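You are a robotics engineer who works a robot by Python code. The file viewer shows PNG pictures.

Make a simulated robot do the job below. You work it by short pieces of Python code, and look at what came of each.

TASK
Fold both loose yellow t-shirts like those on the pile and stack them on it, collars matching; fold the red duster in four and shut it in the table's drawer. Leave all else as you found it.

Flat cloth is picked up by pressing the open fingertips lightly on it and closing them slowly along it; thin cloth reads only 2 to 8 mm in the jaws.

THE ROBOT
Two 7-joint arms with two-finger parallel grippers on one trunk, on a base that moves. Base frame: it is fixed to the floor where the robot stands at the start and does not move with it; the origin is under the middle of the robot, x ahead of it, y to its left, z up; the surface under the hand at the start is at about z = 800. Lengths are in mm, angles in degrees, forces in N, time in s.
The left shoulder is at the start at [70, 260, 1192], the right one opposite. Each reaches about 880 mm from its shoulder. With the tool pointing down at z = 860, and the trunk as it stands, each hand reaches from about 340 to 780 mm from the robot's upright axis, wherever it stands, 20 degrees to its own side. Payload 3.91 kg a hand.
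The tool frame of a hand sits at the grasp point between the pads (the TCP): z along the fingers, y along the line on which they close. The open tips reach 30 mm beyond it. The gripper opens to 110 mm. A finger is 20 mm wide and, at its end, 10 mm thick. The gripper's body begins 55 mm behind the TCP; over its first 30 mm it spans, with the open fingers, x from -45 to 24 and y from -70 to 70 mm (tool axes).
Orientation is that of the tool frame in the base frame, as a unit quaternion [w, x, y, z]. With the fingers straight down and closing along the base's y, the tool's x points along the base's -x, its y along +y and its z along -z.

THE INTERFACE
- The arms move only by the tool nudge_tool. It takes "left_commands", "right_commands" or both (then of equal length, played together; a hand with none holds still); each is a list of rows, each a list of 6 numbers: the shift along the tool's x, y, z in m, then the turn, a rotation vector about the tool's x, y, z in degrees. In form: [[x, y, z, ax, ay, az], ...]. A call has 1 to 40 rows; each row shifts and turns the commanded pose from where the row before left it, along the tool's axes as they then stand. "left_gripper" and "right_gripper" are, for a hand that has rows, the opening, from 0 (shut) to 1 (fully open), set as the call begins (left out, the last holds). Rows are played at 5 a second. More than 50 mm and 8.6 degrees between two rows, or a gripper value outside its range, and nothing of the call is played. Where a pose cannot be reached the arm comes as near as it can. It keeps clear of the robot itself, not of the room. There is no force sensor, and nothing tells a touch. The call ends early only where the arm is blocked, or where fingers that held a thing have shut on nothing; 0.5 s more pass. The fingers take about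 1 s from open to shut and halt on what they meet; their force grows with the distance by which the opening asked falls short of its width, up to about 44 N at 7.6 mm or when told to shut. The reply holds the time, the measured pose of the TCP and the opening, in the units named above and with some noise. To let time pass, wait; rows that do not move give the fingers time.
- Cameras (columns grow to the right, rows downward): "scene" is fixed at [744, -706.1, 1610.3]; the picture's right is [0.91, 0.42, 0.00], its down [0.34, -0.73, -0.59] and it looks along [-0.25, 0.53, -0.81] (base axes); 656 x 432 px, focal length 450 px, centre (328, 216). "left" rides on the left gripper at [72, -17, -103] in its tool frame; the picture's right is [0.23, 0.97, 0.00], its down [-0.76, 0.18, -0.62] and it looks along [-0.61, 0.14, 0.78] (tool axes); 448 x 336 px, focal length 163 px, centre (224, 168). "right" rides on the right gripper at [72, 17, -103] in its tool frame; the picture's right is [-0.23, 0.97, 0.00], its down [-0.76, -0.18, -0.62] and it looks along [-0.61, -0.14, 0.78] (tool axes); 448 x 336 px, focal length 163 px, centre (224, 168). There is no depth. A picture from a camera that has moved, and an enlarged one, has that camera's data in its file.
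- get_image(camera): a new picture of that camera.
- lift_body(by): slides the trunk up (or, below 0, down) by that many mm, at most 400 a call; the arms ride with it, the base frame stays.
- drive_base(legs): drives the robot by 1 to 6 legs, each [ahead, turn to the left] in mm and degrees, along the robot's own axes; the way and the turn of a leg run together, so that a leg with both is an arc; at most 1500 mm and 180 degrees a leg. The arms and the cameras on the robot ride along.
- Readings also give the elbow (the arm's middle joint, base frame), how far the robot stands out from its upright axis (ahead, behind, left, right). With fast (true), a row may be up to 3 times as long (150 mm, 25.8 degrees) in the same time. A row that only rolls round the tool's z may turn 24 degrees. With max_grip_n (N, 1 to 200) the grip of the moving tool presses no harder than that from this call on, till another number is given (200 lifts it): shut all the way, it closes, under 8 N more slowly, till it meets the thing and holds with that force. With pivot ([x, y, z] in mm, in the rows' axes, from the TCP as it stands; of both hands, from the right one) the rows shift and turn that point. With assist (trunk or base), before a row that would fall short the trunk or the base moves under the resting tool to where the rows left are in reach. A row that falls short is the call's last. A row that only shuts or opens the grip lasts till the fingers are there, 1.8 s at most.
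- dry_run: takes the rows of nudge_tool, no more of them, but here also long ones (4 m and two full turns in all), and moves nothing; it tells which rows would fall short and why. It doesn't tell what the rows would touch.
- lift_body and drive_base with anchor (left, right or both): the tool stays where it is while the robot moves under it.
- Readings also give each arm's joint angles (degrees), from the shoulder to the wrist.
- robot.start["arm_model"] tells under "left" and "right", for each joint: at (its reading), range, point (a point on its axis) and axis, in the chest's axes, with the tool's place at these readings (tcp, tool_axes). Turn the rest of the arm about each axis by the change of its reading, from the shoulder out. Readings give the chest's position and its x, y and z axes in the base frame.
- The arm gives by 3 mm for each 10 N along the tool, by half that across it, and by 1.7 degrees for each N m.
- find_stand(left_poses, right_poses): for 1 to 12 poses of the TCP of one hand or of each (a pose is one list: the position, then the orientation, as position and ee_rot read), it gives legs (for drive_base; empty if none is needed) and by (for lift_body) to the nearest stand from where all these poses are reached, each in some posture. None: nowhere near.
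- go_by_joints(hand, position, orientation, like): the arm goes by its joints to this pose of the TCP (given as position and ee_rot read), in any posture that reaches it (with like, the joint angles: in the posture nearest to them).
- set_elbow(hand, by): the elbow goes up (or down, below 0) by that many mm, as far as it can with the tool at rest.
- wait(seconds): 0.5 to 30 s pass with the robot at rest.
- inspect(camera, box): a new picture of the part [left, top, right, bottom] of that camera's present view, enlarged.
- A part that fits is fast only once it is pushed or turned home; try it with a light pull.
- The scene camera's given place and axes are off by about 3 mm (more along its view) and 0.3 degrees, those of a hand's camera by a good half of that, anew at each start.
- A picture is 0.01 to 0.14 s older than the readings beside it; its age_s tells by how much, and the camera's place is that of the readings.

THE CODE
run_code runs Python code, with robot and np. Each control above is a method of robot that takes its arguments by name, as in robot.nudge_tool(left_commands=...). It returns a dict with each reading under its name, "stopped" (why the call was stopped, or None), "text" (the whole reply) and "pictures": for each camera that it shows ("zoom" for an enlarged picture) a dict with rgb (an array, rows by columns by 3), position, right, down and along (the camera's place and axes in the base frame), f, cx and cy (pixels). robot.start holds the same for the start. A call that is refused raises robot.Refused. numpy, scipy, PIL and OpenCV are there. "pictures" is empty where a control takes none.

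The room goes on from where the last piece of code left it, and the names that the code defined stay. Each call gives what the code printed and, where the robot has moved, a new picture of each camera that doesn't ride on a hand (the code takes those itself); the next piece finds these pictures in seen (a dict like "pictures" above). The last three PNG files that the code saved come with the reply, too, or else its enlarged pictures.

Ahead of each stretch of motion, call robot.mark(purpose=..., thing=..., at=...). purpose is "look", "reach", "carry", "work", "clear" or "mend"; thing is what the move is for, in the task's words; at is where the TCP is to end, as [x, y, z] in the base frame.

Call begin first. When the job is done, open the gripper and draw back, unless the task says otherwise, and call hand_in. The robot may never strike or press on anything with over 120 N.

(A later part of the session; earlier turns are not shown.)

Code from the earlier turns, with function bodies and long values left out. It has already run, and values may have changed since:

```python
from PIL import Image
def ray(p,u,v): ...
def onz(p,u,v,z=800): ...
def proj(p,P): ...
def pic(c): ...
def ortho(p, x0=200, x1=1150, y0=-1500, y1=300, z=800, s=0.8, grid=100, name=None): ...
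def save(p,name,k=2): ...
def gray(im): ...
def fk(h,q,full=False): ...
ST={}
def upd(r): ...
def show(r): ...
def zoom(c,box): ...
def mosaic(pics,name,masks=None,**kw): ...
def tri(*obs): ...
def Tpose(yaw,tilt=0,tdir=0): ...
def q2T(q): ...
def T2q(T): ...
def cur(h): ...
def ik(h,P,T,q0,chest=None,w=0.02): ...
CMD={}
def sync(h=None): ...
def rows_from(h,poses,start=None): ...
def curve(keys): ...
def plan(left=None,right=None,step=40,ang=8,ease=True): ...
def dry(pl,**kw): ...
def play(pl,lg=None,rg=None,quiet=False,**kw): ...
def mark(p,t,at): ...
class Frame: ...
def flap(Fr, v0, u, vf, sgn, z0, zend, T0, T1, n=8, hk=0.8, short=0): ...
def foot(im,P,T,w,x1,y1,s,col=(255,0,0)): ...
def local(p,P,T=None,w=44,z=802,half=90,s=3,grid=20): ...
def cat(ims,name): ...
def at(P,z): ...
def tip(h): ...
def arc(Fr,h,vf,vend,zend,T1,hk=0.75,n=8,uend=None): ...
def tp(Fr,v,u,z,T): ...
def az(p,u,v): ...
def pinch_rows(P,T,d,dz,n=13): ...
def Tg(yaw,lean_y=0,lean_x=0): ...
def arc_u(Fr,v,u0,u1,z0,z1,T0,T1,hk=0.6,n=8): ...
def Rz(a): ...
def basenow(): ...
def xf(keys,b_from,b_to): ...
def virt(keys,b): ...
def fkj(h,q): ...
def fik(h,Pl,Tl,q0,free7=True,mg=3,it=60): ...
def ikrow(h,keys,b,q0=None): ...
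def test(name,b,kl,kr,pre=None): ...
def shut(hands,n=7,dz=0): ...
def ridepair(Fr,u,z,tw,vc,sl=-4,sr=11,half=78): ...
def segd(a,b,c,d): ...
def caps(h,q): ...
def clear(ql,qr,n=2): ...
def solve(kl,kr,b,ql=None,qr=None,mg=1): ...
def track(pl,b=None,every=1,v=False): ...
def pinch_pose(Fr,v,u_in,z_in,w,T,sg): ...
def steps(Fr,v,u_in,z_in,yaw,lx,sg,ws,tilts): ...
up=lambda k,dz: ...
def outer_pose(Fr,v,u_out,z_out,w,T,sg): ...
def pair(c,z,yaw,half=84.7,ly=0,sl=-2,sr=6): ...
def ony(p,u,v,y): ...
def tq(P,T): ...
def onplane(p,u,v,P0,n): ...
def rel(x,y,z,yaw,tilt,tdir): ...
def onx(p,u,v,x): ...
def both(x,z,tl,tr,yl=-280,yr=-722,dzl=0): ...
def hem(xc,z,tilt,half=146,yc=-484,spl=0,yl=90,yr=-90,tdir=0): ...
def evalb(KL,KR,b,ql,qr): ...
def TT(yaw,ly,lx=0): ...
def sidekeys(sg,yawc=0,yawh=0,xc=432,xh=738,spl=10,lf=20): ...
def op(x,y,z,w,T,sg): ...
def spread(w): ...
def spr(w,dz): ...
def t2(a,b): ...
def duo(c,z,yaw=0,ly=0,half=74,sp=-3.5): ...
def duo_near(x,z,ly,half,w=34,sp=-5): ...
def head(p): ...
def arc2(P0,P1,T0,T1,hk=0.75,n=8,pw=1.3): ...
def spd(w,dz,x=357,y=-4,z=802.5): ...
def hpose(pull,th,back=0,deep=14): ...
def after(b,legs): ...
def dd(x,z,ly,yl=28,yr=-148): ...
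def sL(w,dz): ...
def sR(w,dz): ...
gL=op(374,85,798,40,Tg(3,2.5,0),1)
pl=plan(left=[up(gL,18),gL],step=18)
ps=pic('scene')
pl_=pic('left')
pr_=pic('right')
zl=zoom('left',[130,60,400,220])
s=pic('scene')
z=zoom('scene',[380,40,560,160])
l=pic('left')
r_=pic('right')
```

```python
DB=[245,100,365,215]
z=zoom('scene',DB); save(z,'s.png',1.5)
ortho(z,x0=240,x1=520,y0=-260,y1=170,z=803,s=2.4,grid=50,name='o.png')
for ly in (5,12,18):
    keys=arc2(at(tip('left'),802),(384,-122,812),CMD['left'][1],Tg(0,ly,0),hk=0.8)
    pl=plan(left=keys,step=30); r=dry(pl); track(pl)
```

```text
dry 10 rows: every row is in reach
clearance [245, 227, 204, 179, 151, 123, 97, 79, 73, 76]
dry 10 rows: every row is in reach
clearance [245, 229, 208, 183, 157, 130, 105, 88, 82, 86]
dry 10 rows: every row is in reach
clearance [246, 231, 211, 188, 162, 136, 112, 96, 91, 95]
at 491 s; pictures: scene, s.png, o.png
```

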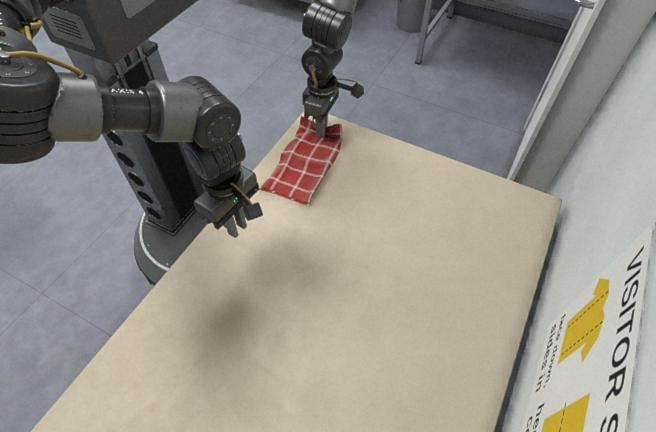

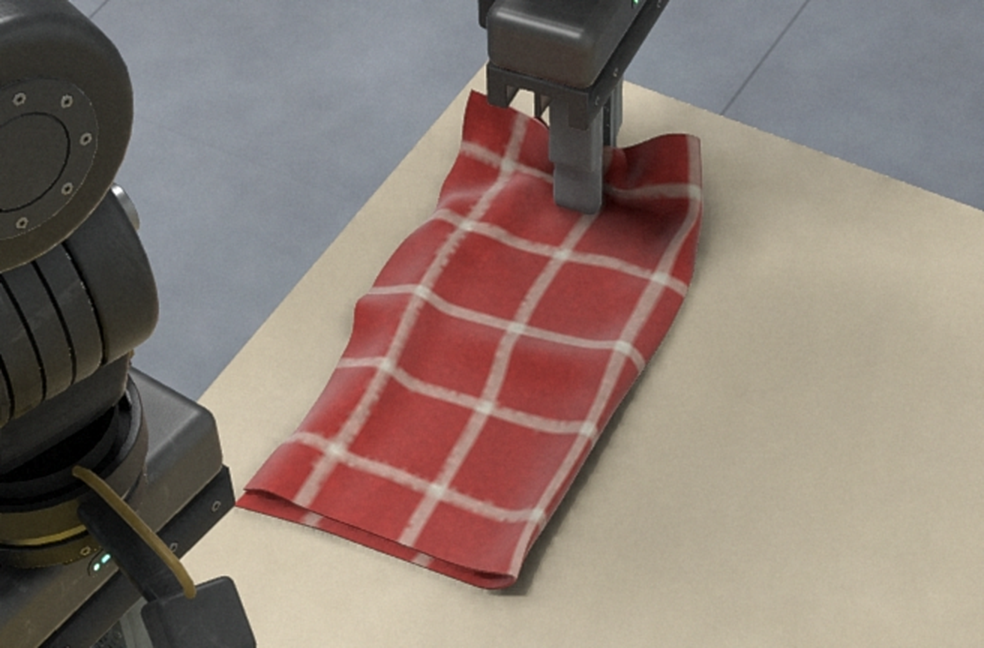

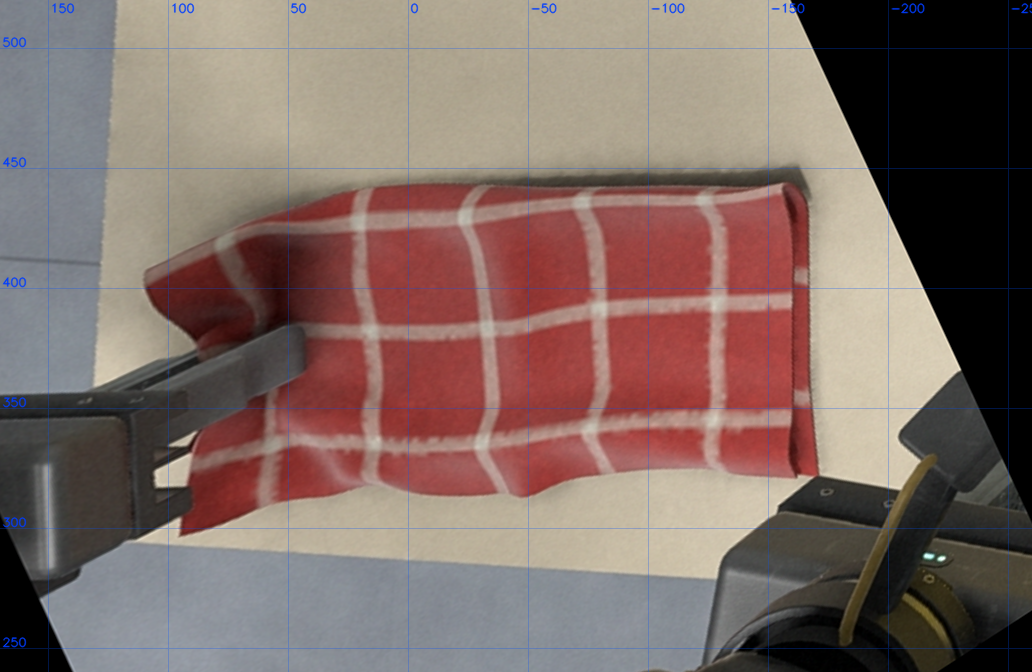

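```python
for ly,lx in ((0,0),(-10,0),(-20,0),(-30,0),(-20,10),(-20,-10)):
    keys=arc2(at(tip('left'),802),(384,-124,812),CMD['left'][1],Tg(0,ly,lx),hk=0.8)
    pl=plan(left=keys,step=30); print(ly,lx); r=dry(pl); track(pl)
```

```text
0 0
dry 10 rows: every row is in reach
clearance [244, 225, 201, 174, 146, 116, 89, 71, 65, 69]
-10 0
dry 10 rows: left hand would fall short: row 9, 10 (row 9: joint 2, 5 at its end (1 is at the shoulder); short by 5.0 mm and 0.0 degrees; no clear posture reaches the last pose from here; it does with the base 100.0 mm ahead and 0.0 to the left and the trunk moved by -150.0; it does with the tool turned by [-11.0, -10.0, -2.0] degrees about the base axes; with assist the robot looks for a place from which the rows are in reach)
8 7.2 0.0 (60, 'body', 'body') [79, -22, -104, 56, -83, -4, -8] [101, 40, -124, 112, -62, -1, -14]
9 13.4 0.0 (58, 'wrist', 'body') [76, -22, -103, 54, -83, -8, -10] [101, 40, -124, 112, -62, -1, -14]
clearance [243, 221, 196, 168, 137, 106, 79, 61, 60, 58]
-20 0
dry 11 rows: left hand would fall short: row 9, 10, 11 (row 9: joint 2, 5 at its end (1 is at the shoulder); short by 25.0 mm and 2.0 degrees; no clear posture reaches the last pose from here; it does with the tool turned by [-15.0, 0.0, 0.0] degrees about the base axes; with assist the robot looks for a place from which the rows are in reach)
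7 3.1 0.0 (66, 'body', 'body') [88, -22, -112, 64, -83, 7, -1] [101, 40, -124, 112, -62, -1, -14]
8 20.8 0.0 (63, 'body', 'body') [84, -22, -109, 61, -83, 2, -3] [101, 40, -124, 112, -62, -1, -14]
9 37.1 0.0 (65, 'wrist', 'body') [80, -22, -107, 58, -83, -4, -6] [101, 40, -124, 112, -62, -1, -14]
10 44.9 0.0 (61, 'wrist', 'body') [78, -22, -106, 57, -83, -6, -7] [101, 40, -124, 112, -62, -1, -14]
clearance [243, 222, 198, 172, 143, 114, 87, 66, 63, 65, 61]
-30 0
dry 11 rows: left hand would fall short: row 8, 9, 10, 11 (row 8: joint 2, 5 at its end (1 is at the shoulder); short by 27.0 mm and 3.0 degrees; no clear posture reaches the last pose from here; it does with the tool turned by [-30.0, 0.0, 0.0] degrees about the base axes; with assist the robot looks for a place from which the rows are in reach)
6 4.4 0.0 (78, 'fore', 'wrist') [91, -22, -116, 68, -83, 12, 2] [101, 40, -124, 112, -62, -1, -14]
7 26.3 0.0 (73, 'body', 'body') [89, -22, -113, 66, -83, 8, 1] [101, 40, -124, 112, -62, -1, -14]
8 46.9 0.0 (71, 'body', 'body') [85, -22, -111, 63, -83, 3, -1] [101, 40, -124, 112, -62, -1, -14]
9 66.6 0.0 (68, 'wrist', 'body') [81, -22, -110, 61, -83, -2, -4] [101, 40, -124, 112, -62, -1, -14]
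10 76.6 0.0 (65, 'wrist', 'body') [79, -22, -109, 59, -83, -5, -5] [101, 40, -124, 112, -62, -1, -14]
clearance [241, 219, 193, 166, 136, 106, 78, 73, 71, 68, 65]
-20 10
dry 11 rows: left hand would fall short: row 9, 10, 11 (row 9: joint 2, 5 at its end (1 is at the shoulder); short by 22.0 mm and 2.0 degrees; no clear posture reaches the last pose from here; it does with the tool turned by [-15.0, 0.0, -3.0] degrees about the base axes; with assist the robot looks for a place from which the rows are in reach)
7 2.2 0.0 (66, 'body', 'body') [88, -22, -112, 71, -83, 0, 8] [101, 40, -124, 112, -62, -1, -14]
8 19.5 0.0 (64, 'body', 'body') [84, -22, -110, 68, -83, -5, 5] [101, 40, -124, 112, -62, -1, -14]
9 35.1 0.0 (64, 'wrist', 'body') [80, -22, -108, 64, -83, -11, 2] [101, 40, -124, 112, -62, -1, -14]
10 42.4 0.0 (60, 'wrist', 'body') [77, -22, -107, 63, -83, -15, 1] [101, 40, -124, 112, -62, -1, -14]
clearance [243, 222, 198, 172, 144, 115, 87, 66, 64, 64, 60]
-20 -10
dry 11 rows: left hand would fall short: row 8, 9, 10, 11 (row 8: joint 2, 5 at its end (1 is at the shoulder); short by 4.0 mm and 0.0 degrees; no clear posture reaches the last pose from here; it does with the tool turned by [-22.0, -20.0, -3.0] degrees about the base axes; with assist the robot looks for a place from which the rows are in reach)
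7 7.7 0.0 (69, 'body', 'body') [87, -22, -112, 58, -83, 14, -8] [101, 40, -124, 112, -62, -1, -14]
8 26.4 0.0 (66, 'body', 'body') [84, -22, -110, 56, -83, 10, -10] [101, 40, -124, 112, -62, -1, -14]
9 44.0 0.0 (71, 'body', 'body') [80, -22, -107, 53, -83, 5, -13] [101, 40, -124, 112, -62, -1, -14]
10 52.6 0.0 (70, 'wrist', 'body') [78, -22, -107, 51, -83, 2, -14] [101, 40, -124, 112, -62, -1, -14]
clearance [243, 222, 198, 172, 143, 114, 86, 69, 66, 71, 70]
at 491 s; pictures: scene
```

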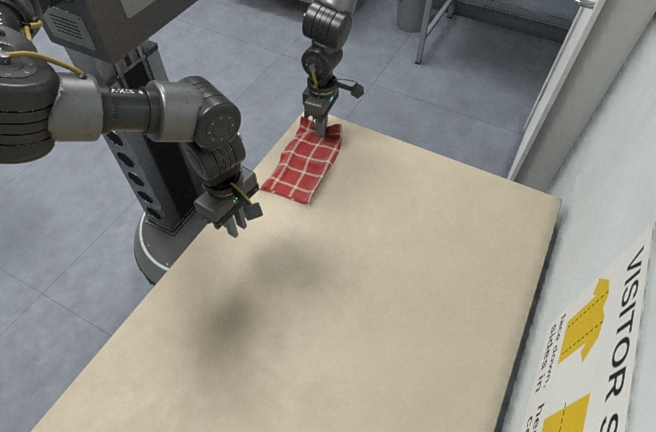

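```python
b0=basenow(); bT=after(b0,[[0,-12]]); print(bT)
Rr=xf([CMD['right']],b0,bT)[0]; print(Rr[0])
for ly in (-25,-35,-45):
    keys=arc2(at(tip('left'),802),(384,-124,815),CMD['left'][1],Tg(0,ly,0),hk=0.8)
    T=keys[-1][1]; keys.append((keys[-1][0]-T[:,2]*50+[0,0,10],T))
    ql=qr=None; out=[]
    for k in keys:
        ql,qr,el,er=solve(k,Rr,bT,ql,qr); out.append((el,clear(ql,qr,1)[0][0]))
    print(ly,out,ql.round())
```

```text
[ -80.3          -9.1        1253.5         -14.46441697]
[ 303.22247903 -418.68931636  920.        ]
-25 [(np.float64(0.0), 324), (np.float64(0.2), 295), (np.float64(0.2), 258), (np.float64(0.3), 217), (np.float64(0.4), 178), (np.float64(0.1), 140), (np.float64(0.5), 102), (np.float64(14.0), 97), (np.float64(21.3), 89)] [  91.  -22. -121.   61.  -83.   18.    5.]
-35 [(np.float64(0.5), 322), (np.float64(0.2), 291), (np.float64(0.3), 252), (np.float64(0.4), 210), (np.float64(0.1), 157), (np.float64(0.4), 104), (np.float64(25.7), 98), (np.float64(46.1), 97), (np.float64(57.6), 90)] [  91.  -22. -122.   62.  -83.   18.    6.]
-45 [(np.float64(0.4), 320), (np.float64(0.3), 287), (np.float64(0.4), 247), (np.float64(0.1), 191), (np.float64(0.2), 128), (np.float64(22.6), 102), (np.float64(53.9), 101), (np.float64(78.1), 97), (np.float64(93.3), 92)] [  90.  -22. -123.   63.  -83.   18.    6.]
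at 491 s; pictures: none, as the robot has not moved
```

```python
for tn in (-12,-16,-20):
  bT=after(b0,[[0,tn]]); Rr=xf([CMD['right']],b0,bT)[0]
  for ly,lx,yw in ((-15,0,0),(-20,0,0),(-25,0,0),(-30,0,0),(-25,10,0),(-25,20,0)):
    keys=arc2(at(tip('left'),802),(384,-124,815),CMD['left'][1],Tg(yw,ly,lx),hk=0.8)
    T=keys[-1][1]; keys.append((keys[-1][0]-T[:,2]*20+[0,0,30],T))
    ql=qr=None; out=[]
    for k in keys:
        ql,qr,el,er=solve(k,Rr,bT,ql,qr); out.append(float(el))
    print(tn,ly,lx,out[-3:],ql.round())
```

```text
-12 -15 0 [0.5, 0.4, 0.1] [  95.  -17. -124.   73.  -72.   18.   13.]
-12 -20 0 [0.1, 0.4, 0.0] [  91.  -21. -122.   62.  -82.   18.    6.]
-12 -25 0 [0.5, 14.0, 15.1] [  90.  -22. -122.   61.  -83.   18.    5.]
-12 -30 0 [11.7, 30.0, 32.0] [  90.  -22. -123.   62.  -83.   19.    6.]
-12 -25 10 [0.3, 14.9, 17.1] [  91.  -22. -121.   70.  -83.    9.   17.]
-12 -25 20 [5.7, 22.8, 26.4] [  91.  -22. -122.   78.  -83.    1.   28.]
-16 -15 0 [0.4, 0.3, 0.1] [  95.  -12. -124.   79.  -71.   16.   18.]
-16 -20 0 [0.1, 0.1, 0.1] [  94.  -17. -127.   72.  -75.   21.   14.]
-16 -25 0 [0.2, 0.5, 0.0] [  91.  -22. -128.   61.  -82.   24.    7.]
-16 -30 0 [0.3, 14.3, 15.9] [  91.  -22. -128.   61.  -83.   24.    7.]
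-16 -25 10 [0.1, 0.4, 1.7] [  92.  -22. -126.   70.  -83.   13.   20.]
-16 -25 20 [0.1, 9.1, 12.3] [  92.  -22. -125.   79.  -83.    5.   32.]
-20 -15 0 [0.3, 0.3, 0.1] [  96.   -7. -123.   85.  -70.   15.   22.]
-20 -20 0 [0.4, 0.4, 0.1] [  95.  -11. -126.   78.  -74.   19.   19.]
-20 -25 0 [0.1, 0.1, 0.1] [  94.  -17. -130.   71.  -77.   25.   15.]
-20 -30 0 [0.2, 0.4, 0.1] [  91.  -22. -133.   61.  -82.   29.    8.]
-20 -25 10 [0.1, 0.1, 0.1] [  94.  -18. -129.   77.  -79.   16.   26.]
-20 -25 20 [0.4, 0.4, 0.1] [  94.  -22. -129.   81.  -82.    8.   36.]
at 491 s; pictures: none, as the robot has not moved
```

```python
mark('work','red duster: second fold',(384,-133,843))
Lk=CMD['left']
r=upd(robot.drive_base(legs=[[0,-12]],anchor='left')); print(r['stopped'],r['text'][:500]); sync()
print(basenow(),tip('left'),tip('right'),ST['left_grip_width'])
keys=arc2(at(tip('left'),802),(384,-124,813),CMD['left'][1],Tg(0,-18,0),hk=0.8)
pl=plan(left=keys,step=30); r=dry(pl); track(pl)
z=zoom('scene',DB); ortho(z,x0=240,x1=520,y0=-260,y1=170,z=803,s=2.4,grid=50,name='o.png')
```

```text
None time: 493.4
left_position: [373.6, 65.4, 831.8]
left_ee_rot: [0.023, 0.999, 0.028, 0.002]
left_grip_width: 7.8
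left_joint angles: [89.1, 24.0, -126.1, 113.9, -53.5, -15.4, 12.5]
left_elbow: [429.0, 264.0, 1229.0]
right_position: [303.6, -419.1, 920.2]
right_ee_rot: [-0.001, 0.982, -0.191, 0.002]
right_grip_width: 13.8
right_joint angles: [102.3, 39.6, -125.5, 111.8, -60.9, -1.1, -13.3]
right_elbow: [163.0, -569.0, 1301.0]
trunk travel left (down, up): [-763.0, 177.0]
robot x, y, heading: [-79.6,
[ -80.6          -9.1        1252.4         -14.37669848] [373.75862818  64.02380143 801.83200183] [ 303.72919535 -419.06402914  890.20029976] 7.8
dry 10 rows: every row is in reach
clearance [331, 309, 284, 255, 224, 194, 167, 147, 123, 108]
at 493 s; pictures: scene, o.png
```

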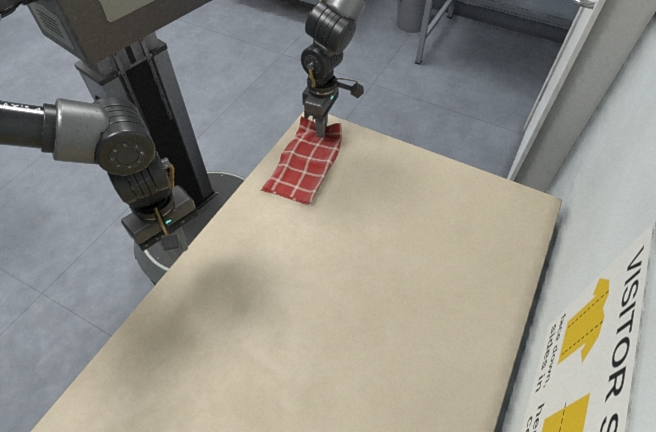

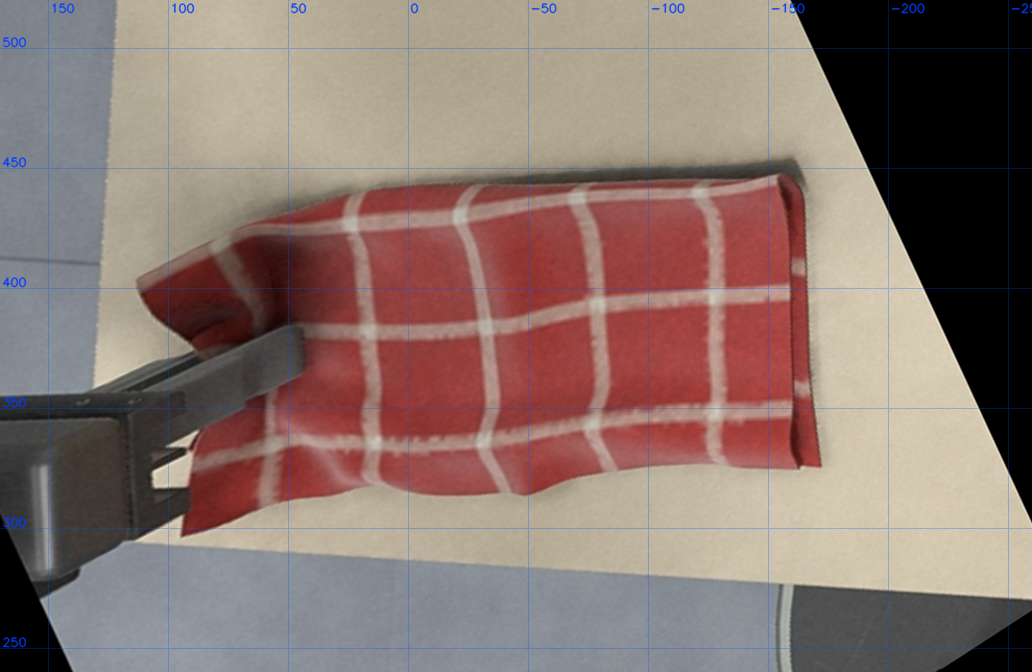

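```python
keys=arc2(at(tip('left'),802),(388,-123,813),CMD['left'][1],Tg(4,-18,0),hk=0.8)
pl=plan(left=keys,step=26); r=dry(pl); c=track(pl)
if 'short' not in r['text'] and c>15:
    play(pl,lg=0,max_grip_n=15)
z=zoom('scene',DB); ortho(z,x0=240,x1=520,y0=-260,y1=170,z=806,s=2.4,grid=50,name='o.png')
l=pic('left'); r_=pic('right')
Image.fromarray(np.hstack([l['rgb'],r_['rgb']])).resize((1792,672),Image.LANCZOS).save('h.png')
```

```text
dry 12 rows: every row is in reach
clearance [333, 316, 296, 274, 250, 226, 201, 178, 159, 147, 124, 112]
t 496.2 rows 12
  left [ 389.1 -132.   842. ] err [0.5 0.2 0.5] rot 0.2 w 3.2 q [88, -21, -130, 62, -72, 20, 12] el [347.0, -12.0, 1219.0]
  chest [-79.9, -8.9, 1250.8]
at 496 s; pictures: scene, o.png, h.png
```

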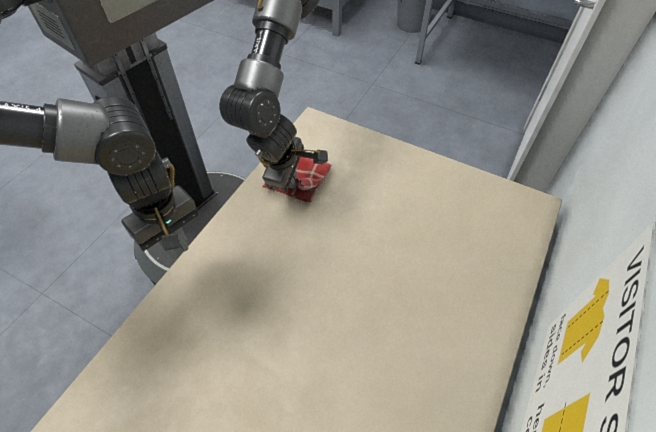

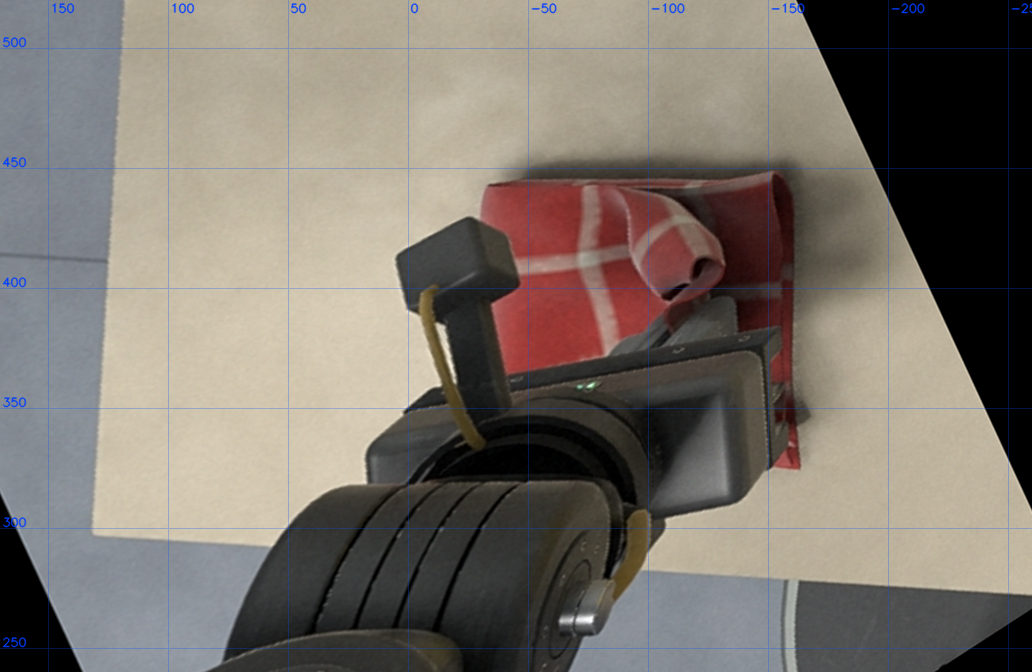

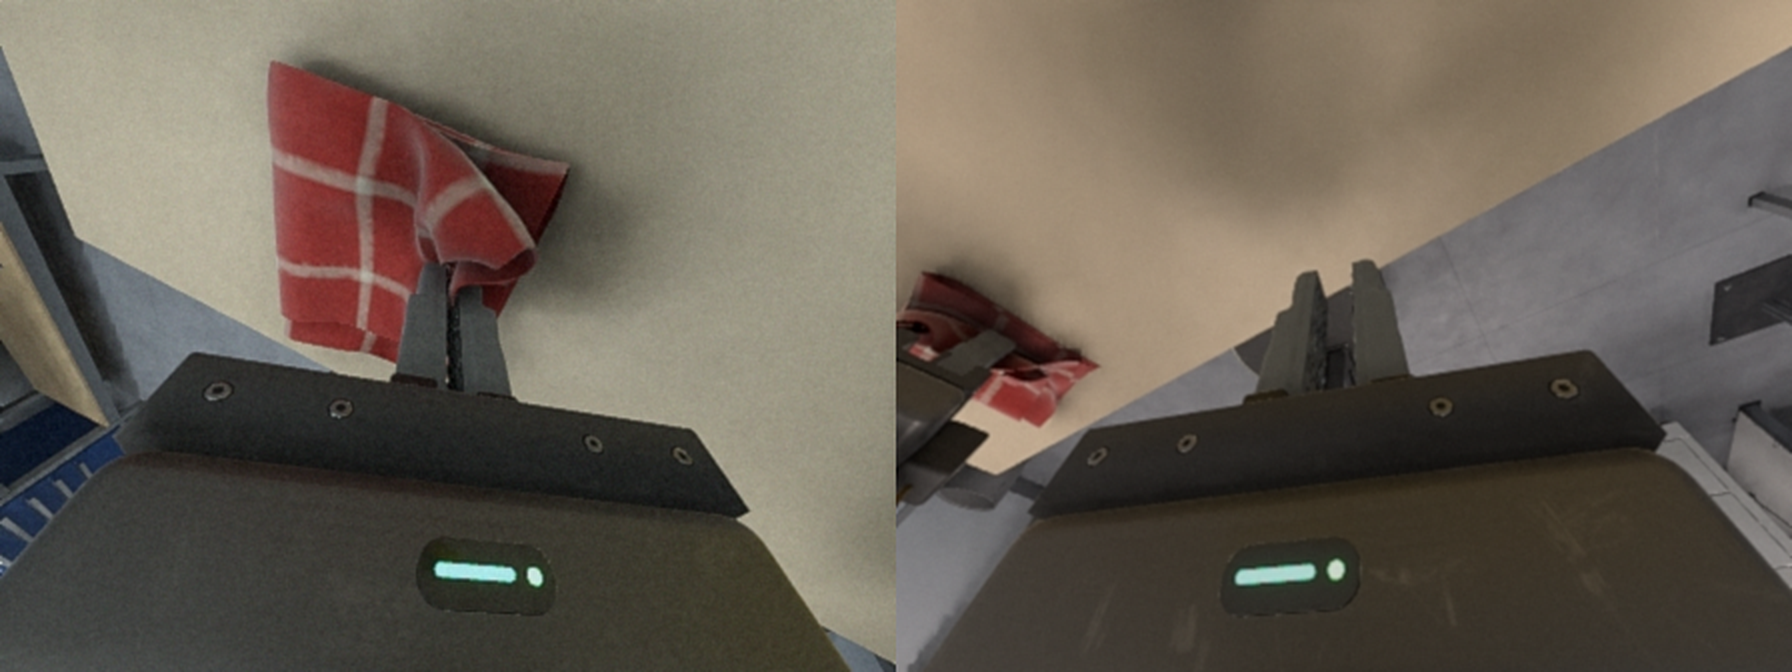

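```python
mark('clear','red duster',(388,-135,848))
pl=plan(left=[tq((388,-126,819),Tg(4,-17,0))]); r=dry(pl)
pl['left']=pl['left']*3
play(pl,lg=40,max_grip_n=200)
def hands(name='h.png'):
    l=pic('left'); r_=pic('right')
    Image.fromarray(np.hstack([l['rgb'],r_['rgb']])).resize((1792,672),Image.LANCZOS).save(name); return l,r_
z=zoom('scene',[250,130,350,220]); save(z,'s.png',1.3); l,r_=hands()
```

```text
dry 1 rows: every row is in reach
t 497.6 rows 3
  left [ 388.6 -134.6  848.3] err [-0.   0.1  0.6] rot 0.2 w 40.2 q [89, -20, -129, 64, -71, 20, 12] el [350.0, -9.0, 1225.0]
  chest [-79.8, -9.3, 1250.8]
at 498 s; pictures: scene, s.png, h.png
```

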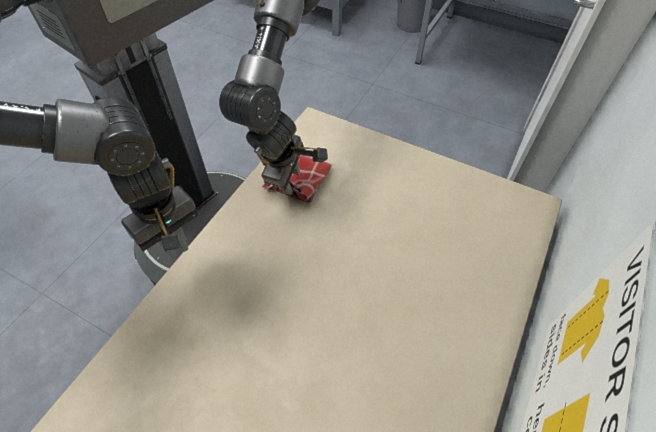

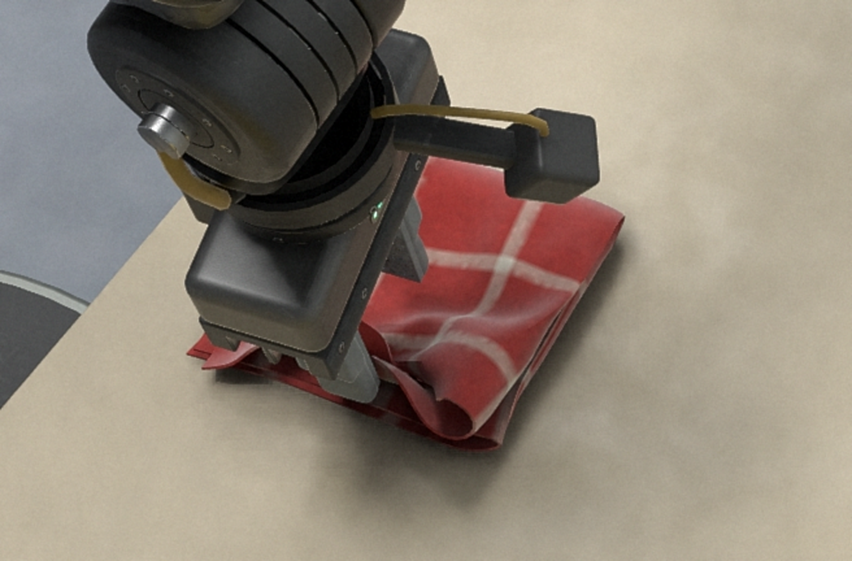

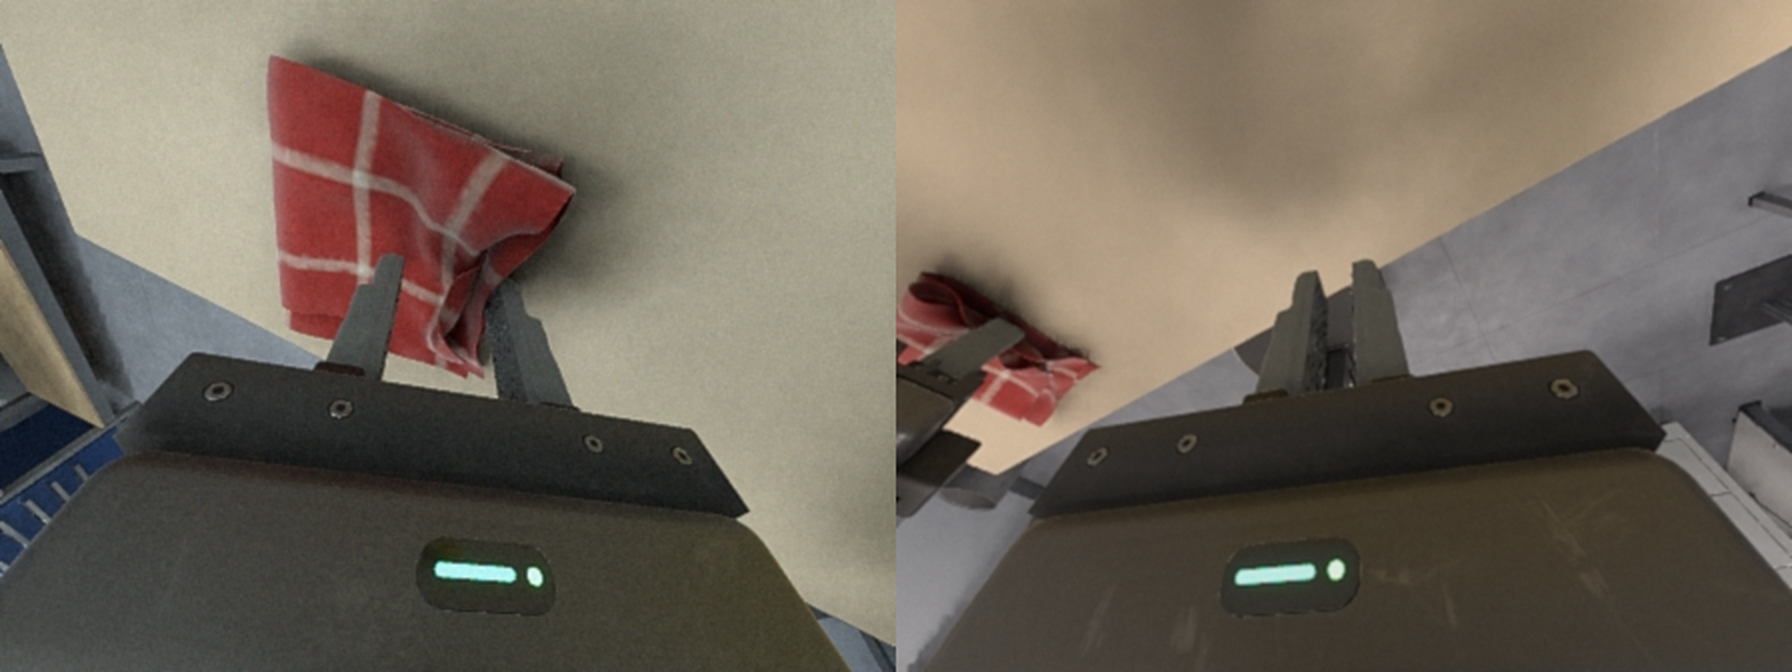

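```python
b0=basenow()
park=tq((175,-235,975),Tg(-3.5,0,3)); preL=tq((170,-60,880),Tpose(86.5,30,-3.5))
def stand_eval(legs,v=True):
    bD=after(b0,legs)
    KL=[preL,hpose(0,48,70),hpose(0,48),hpose(120,42),hpose(180,34),hpose(230,28)]+[hpose(230,28)]*4
    KR=[park]*6+[tq((160,-100,830),Tg(-3.5,0,3)),tq((160,-110,770),Tg(-3.5,0,3)),tq((160,-170,720),Tg(-3.5,-8,3)),tq((160,-205,680),Tg(-3.5,-15,3))]
    ql=qr=None; out=[]
    for kl,kr in zip(KL,KR):
        ql,qr,el,er=solve(kl,kr,bD,ql,qr,mg=2); out.append((round(float(el)),round(float(er)),clear(ql,qr,1)[0][0]))
    print(legs,bD.round(0),out)
for legs in ([[-265,0]],[[-265,6]],[[-265,-6]],[[-130,12],[-135,-12]],[[-290,0]]):
    stand_eval(legs)
```

```text
[[-265, 0]] [-337.   56. 1251.  -14.] [(0, 0, 77), (0, 0, 96), (0, 0, 111), (0, 0, 139), (0, 0, 151), (0, 0, 165), (0, 0, 76), (0, 0, 67), (0, 0, 71), (0, 0, 100)]
[[-265, 6]] [-339.   43. 1251.   -8.] [(0, 0, 77), (0, 0, 99), (0, 0, 117), (0, 0, 144), (0, 0, 155), (0, 0, 170), (0, 0, 87), (0, 0, 67), (0, 0, 71), (0, 0, 100)]
[[-265, -6]] [-333.   70. 1251.  -20.] [(0, 0, 77), (0, 0, 94), (0, 0, 104), (0, 0, 133), (0, 0, 144), (0, 0, 153), (0, 0, 59), (0, 0, 61), (0, 0, 71), (0, 0, 100)]
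[[-130, 12], [-135, -12]] [-341.   29. 1251.  -14.] [(0, 0, 77), (0, 0, 93), (0, 0, 108), (0, 0, 135), (0, 0, 148), (0, 0, 158), (0, 0, 67), (0, 0, 67), (0, 0, 71), (0, 0, 100)]
[[-290, 0]] [-361.   63. 1251.  -14.] [(0, 0, 77), (0, 0, 100), (0, 0, 117), (0, 0, 144), (0, 0, 156), (0, 0, 171), (0, 0, 87), (0, 0, 67), (0, 0, 71), (0, 0, 100)]
at 498 s; pictures: none, as the robot has not moved
```

```python
TL=Tpose(86.5,30,-3.5)
keys=[tq((389,-148,818),Tg(4,-10,0)),tq((390,-170,818),Tg(4,-3,0)),tq((390,-180,848),Tg(4,2,0)),tq((395,-140,900),Tg(18,6,3)),tq((410,-20,915),Tpose(58,18,-20)),tq((415,80,905),TL)]
p1=plan(left=keys[:2],step=12,ease=False)
c0=CMD['left']; CMD['left']=keys[1]; p2=plan(left=keys[2:],step=42); CMD['left']=c0
pl={'left':p1['left']+p2['left']}
r=dry(pl); c=track(pl)
if 'short' not in r['text'] and c>15:
    mark('clear','red duster',keys[-1][0]); play(pl)
z=zoom('scene',[250,130,350,220]); save(z,'s.png',1.3)
ortho(z,x0=280,x1=490,y0=-220,y1=20,z=810,s=4,grid=20,name='o.png'); l,r_=hands()
```

```text
dry 17 rows: every row is in reach
clearance [119, 122, 121, 115, 105, 108, 135, 156, 180, 208, 237, 265, 292, 320, 347, 364, 367]
t 501.5 rows 17
  left [400.1  81.3 930.8] err [ 0.1  0.4 -0.2] rot 0.2 w 40.2 q [102, 12, -133, 135, -73, -42, 134] el [426.0, 189.0, 1311.0]
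  chest [-79.9, -9.4, 1252.2]
at 502 s; pictures: scene, s.png, o.png, h.png
```

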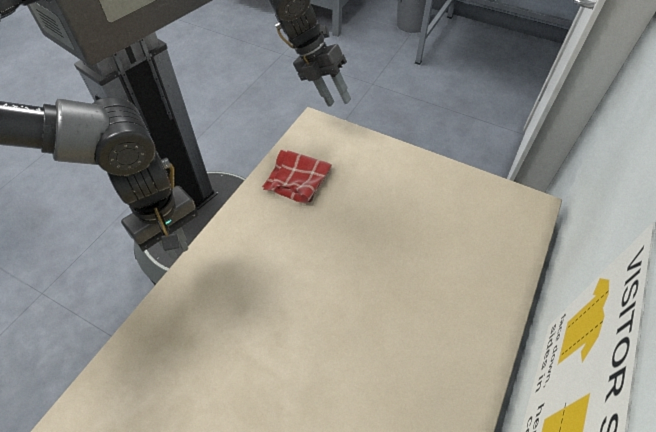

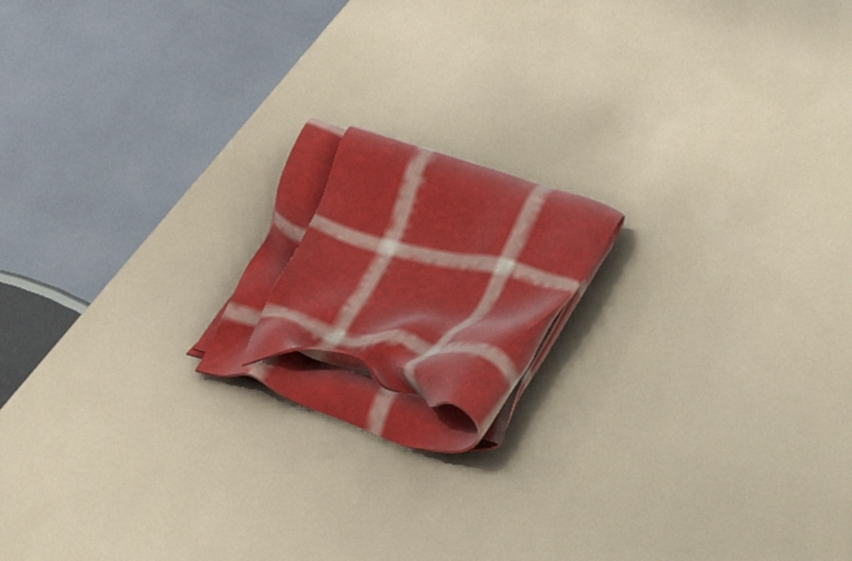

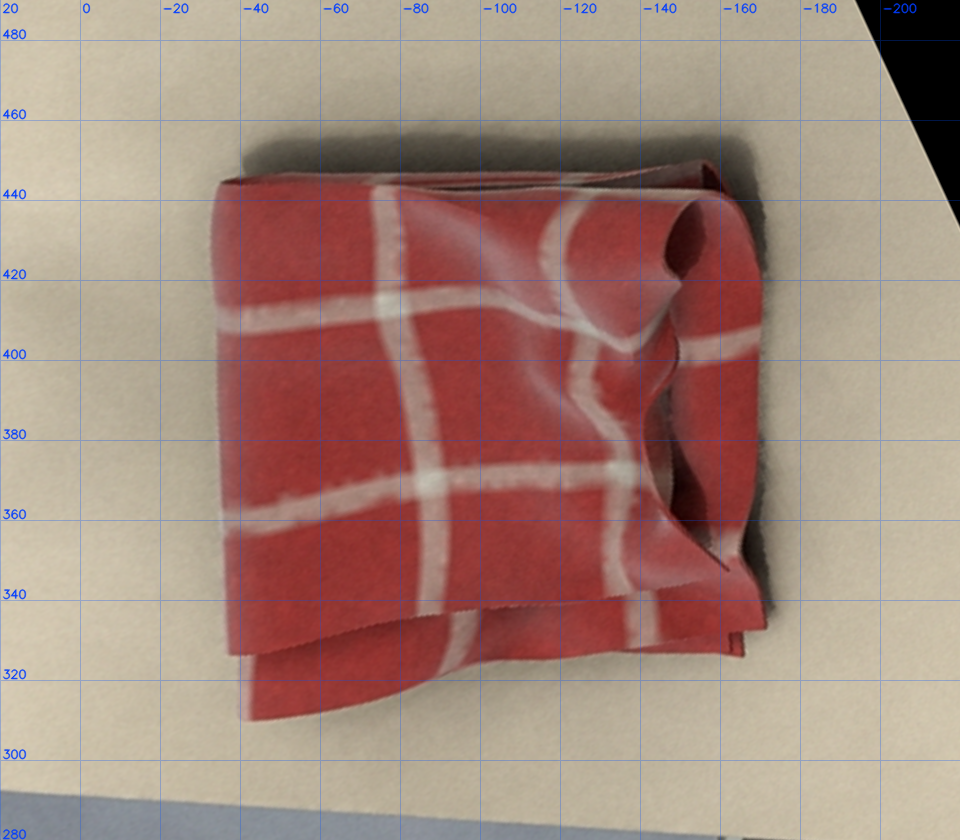

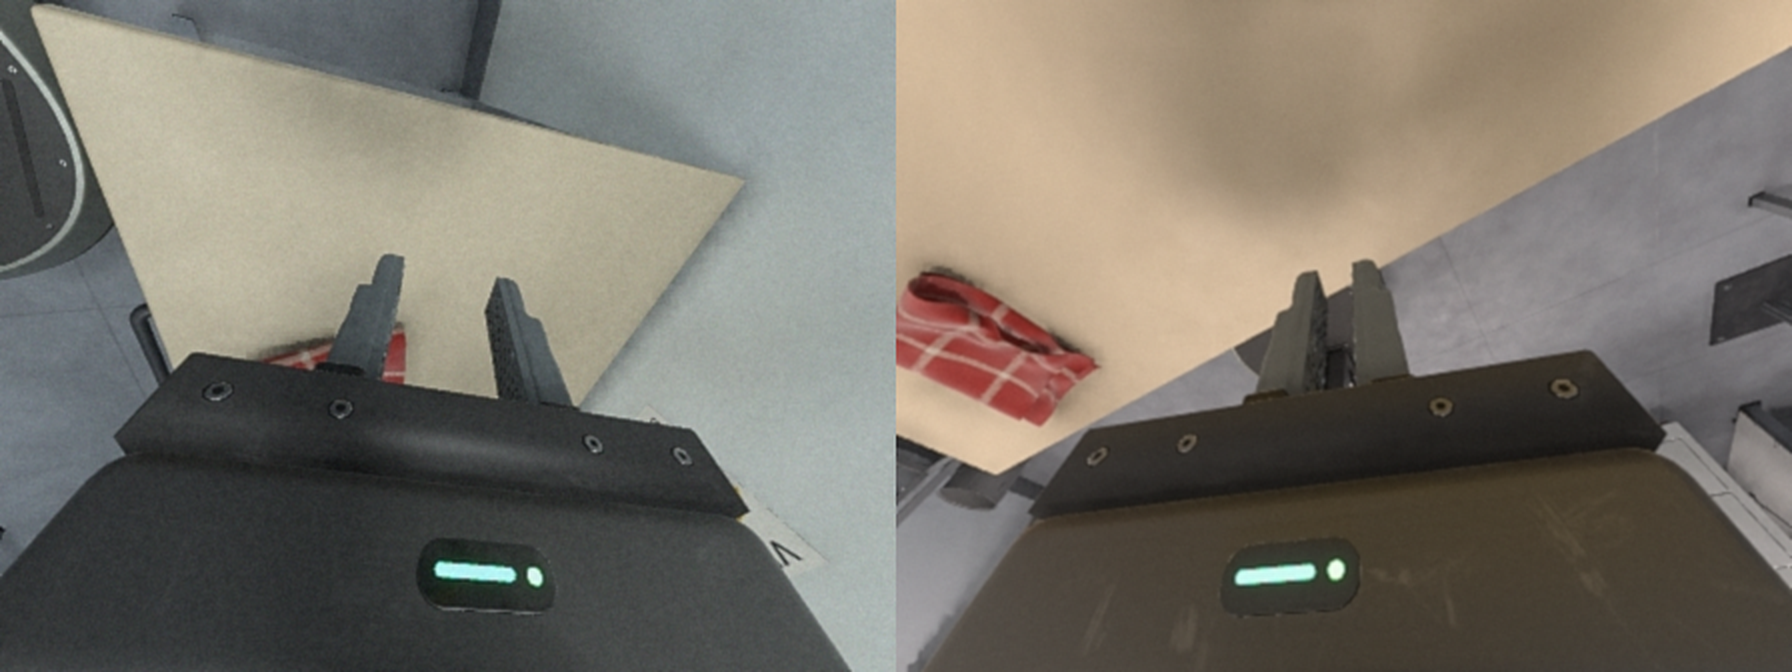

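```python
zr=zoom('right',[0,120,112,220]); save(zr,'zr.png',2.4)
ortho(zr,x0=280,x1=490,y0=-220,y1=20,z=802,s=4,grid=20,name='o.png')
z2=zoom('scene',[262,170,322,212]); save(z2,'s.png',1.6)
```

```text
at 502 s; pictures: zr.png, o.png, s.png
```

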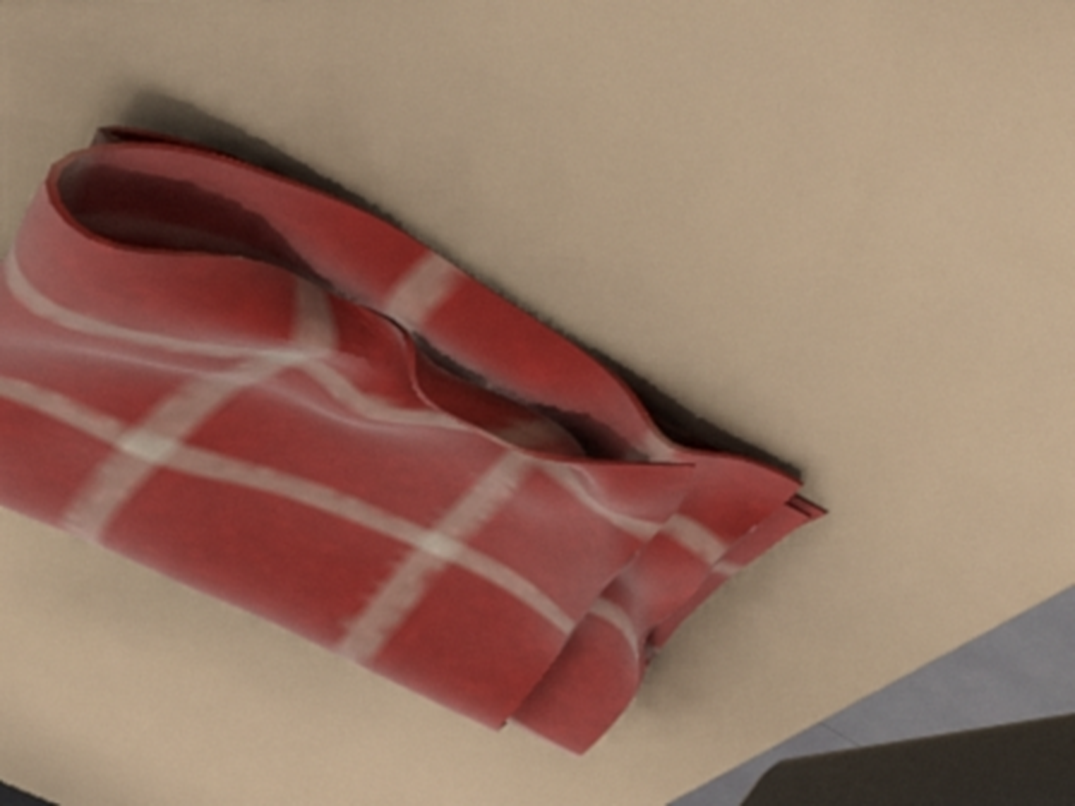

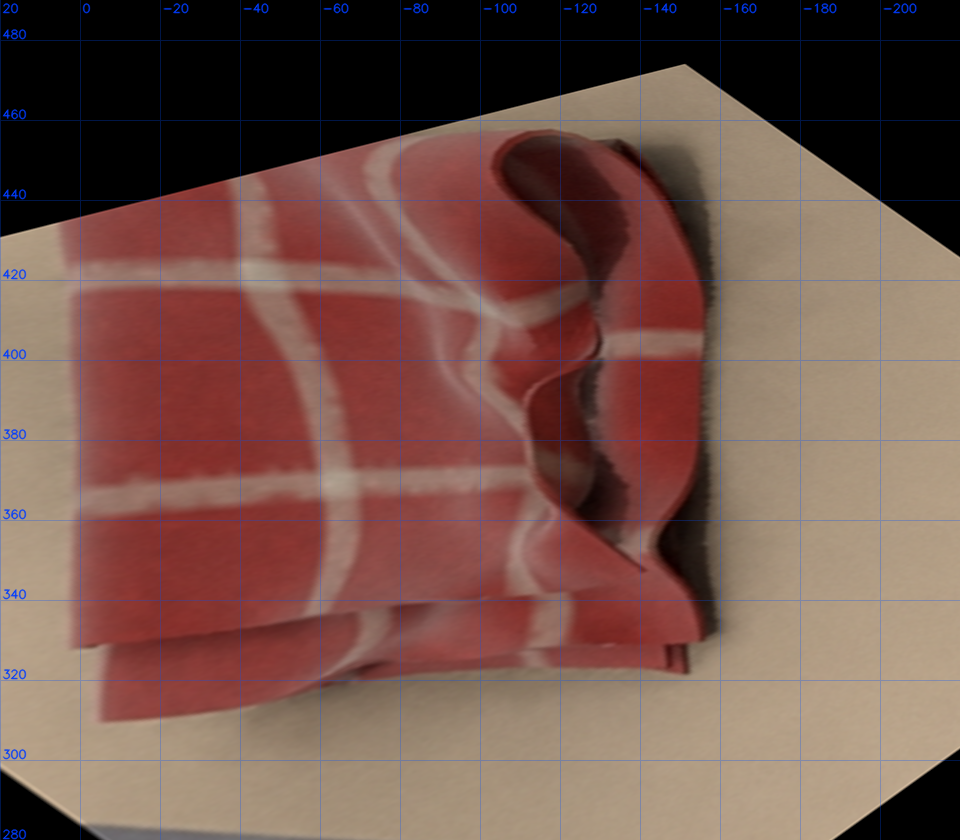

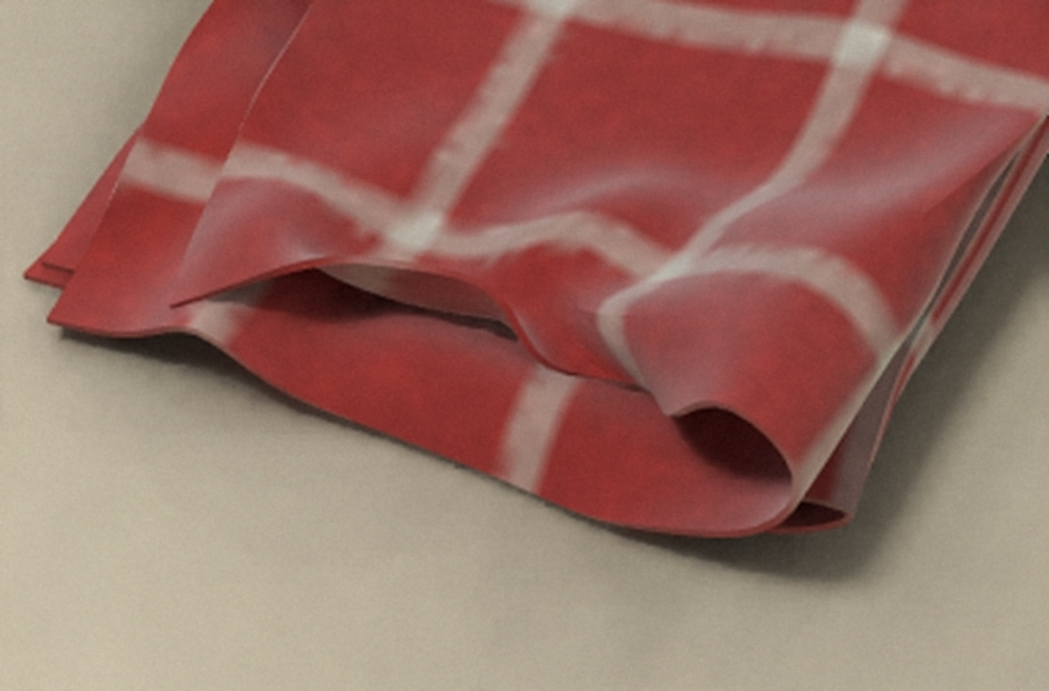

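```python
Tp=Tg(2,-5,0)
g=op(386,-168,798,52,Tp,-1); print(g[0],g[0]+30*Tp[:,2])
keys=[tq((350,-300,892),Tg(-10,-2,0)),tq((383,-175,870),Tg(1,-5,0)),up(g,34)]
pl=plan(right=keys,step=40); r=dry(pl); c=track(pl)
if 'short' not in r['text'] and c>15:
    mark('reach','red duster',g[0]); play(pl,rg=52)
r_=pic('right'); save(r_,'zr.png',2)
Image.fromarray(local(r_,g[0]+30*Tp[:,2],Tp,w=52,z=806,half=90,s=4)).save('o.png')
```

```text
[ 385.18731671 -144.72779557  831.02344768] [ 385.09606597 -142.11471608  801.13760674]
dry 9 rows: every row is in reach
clearance [351, 318, 285, 252, 218, 183, 149, 121, 117]
t 504.0 rows 9
  right [ 385.5 -144.9  864.6] err [ 0.3 -0.2 -0.4] rot 0.3 w 51.8 q [91, 1, -119, 90, -56, 3, -17] el [295.0, -354.0, 1243.0]
  chest [-79.9, -8.7, 1250.2]
at 504 s; pictures: scene, zr.png, o.png
```

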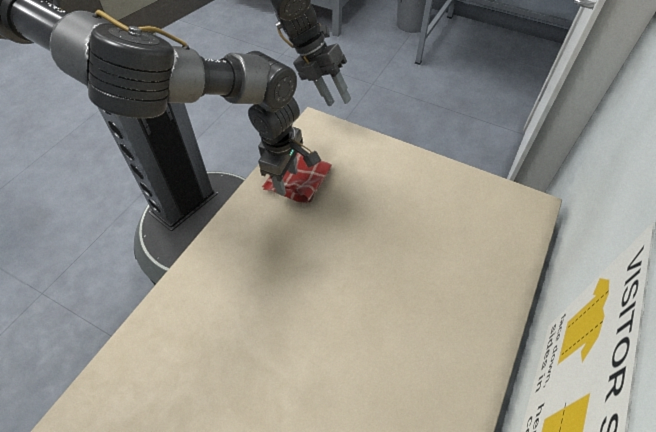

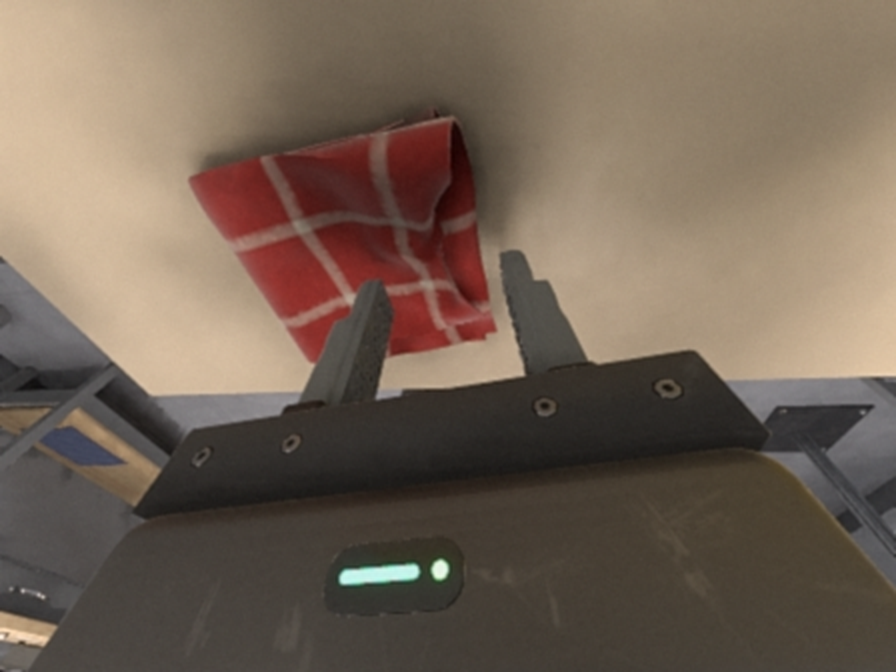

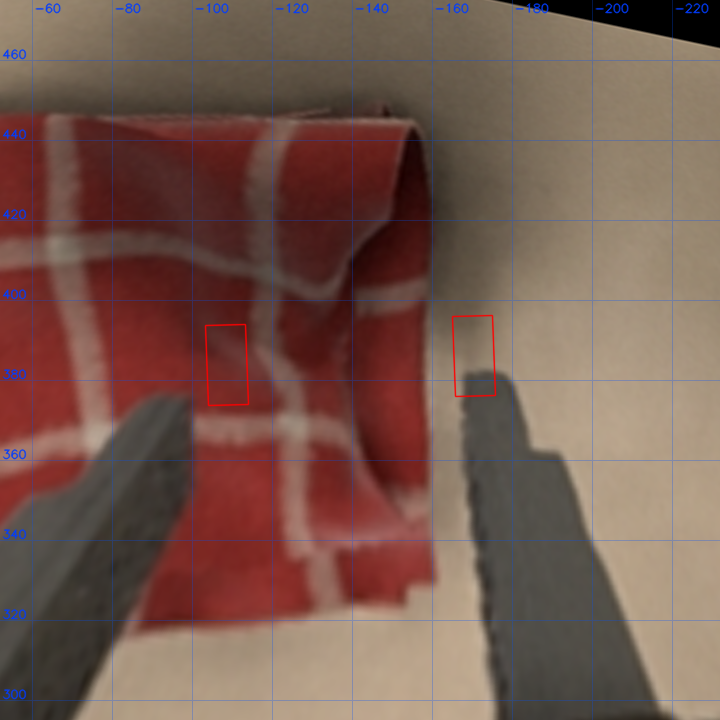

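```python
g=op(386,-164,798,52,Tp,-1)
pl=plan(right=[up(g,14),g],step=12,ease=False)
play(pl); shut(['right'],7)
z=zoom('scene',[250,130,350,220]); save(z,'s.png',1.3); l,r_=hands()
```

```text
t 505.0 rows 3
  right [ 385.2 -140.7  833.1] err [0.  0.  2.1] rot 0.3 w 52.1 q [88, 0, -121, 86, -54, 1, -19] el [296.0, -344.0, 1218.0]
  chest [-80.9, -8.6, 1250.3]
t 508.4 rows 1
  right [ 385.6 -139.9  832.8] err [0.4 0.8 1.8] rot 0.4 w 8.1 q [88, 0, -121, 86, -54, 1, -20] el [295.0, -345.0, 1218.0]
  chest [-80.3, -8.7, 1250.2]
at 508 s; pictures: scene, s.png, h.png
```

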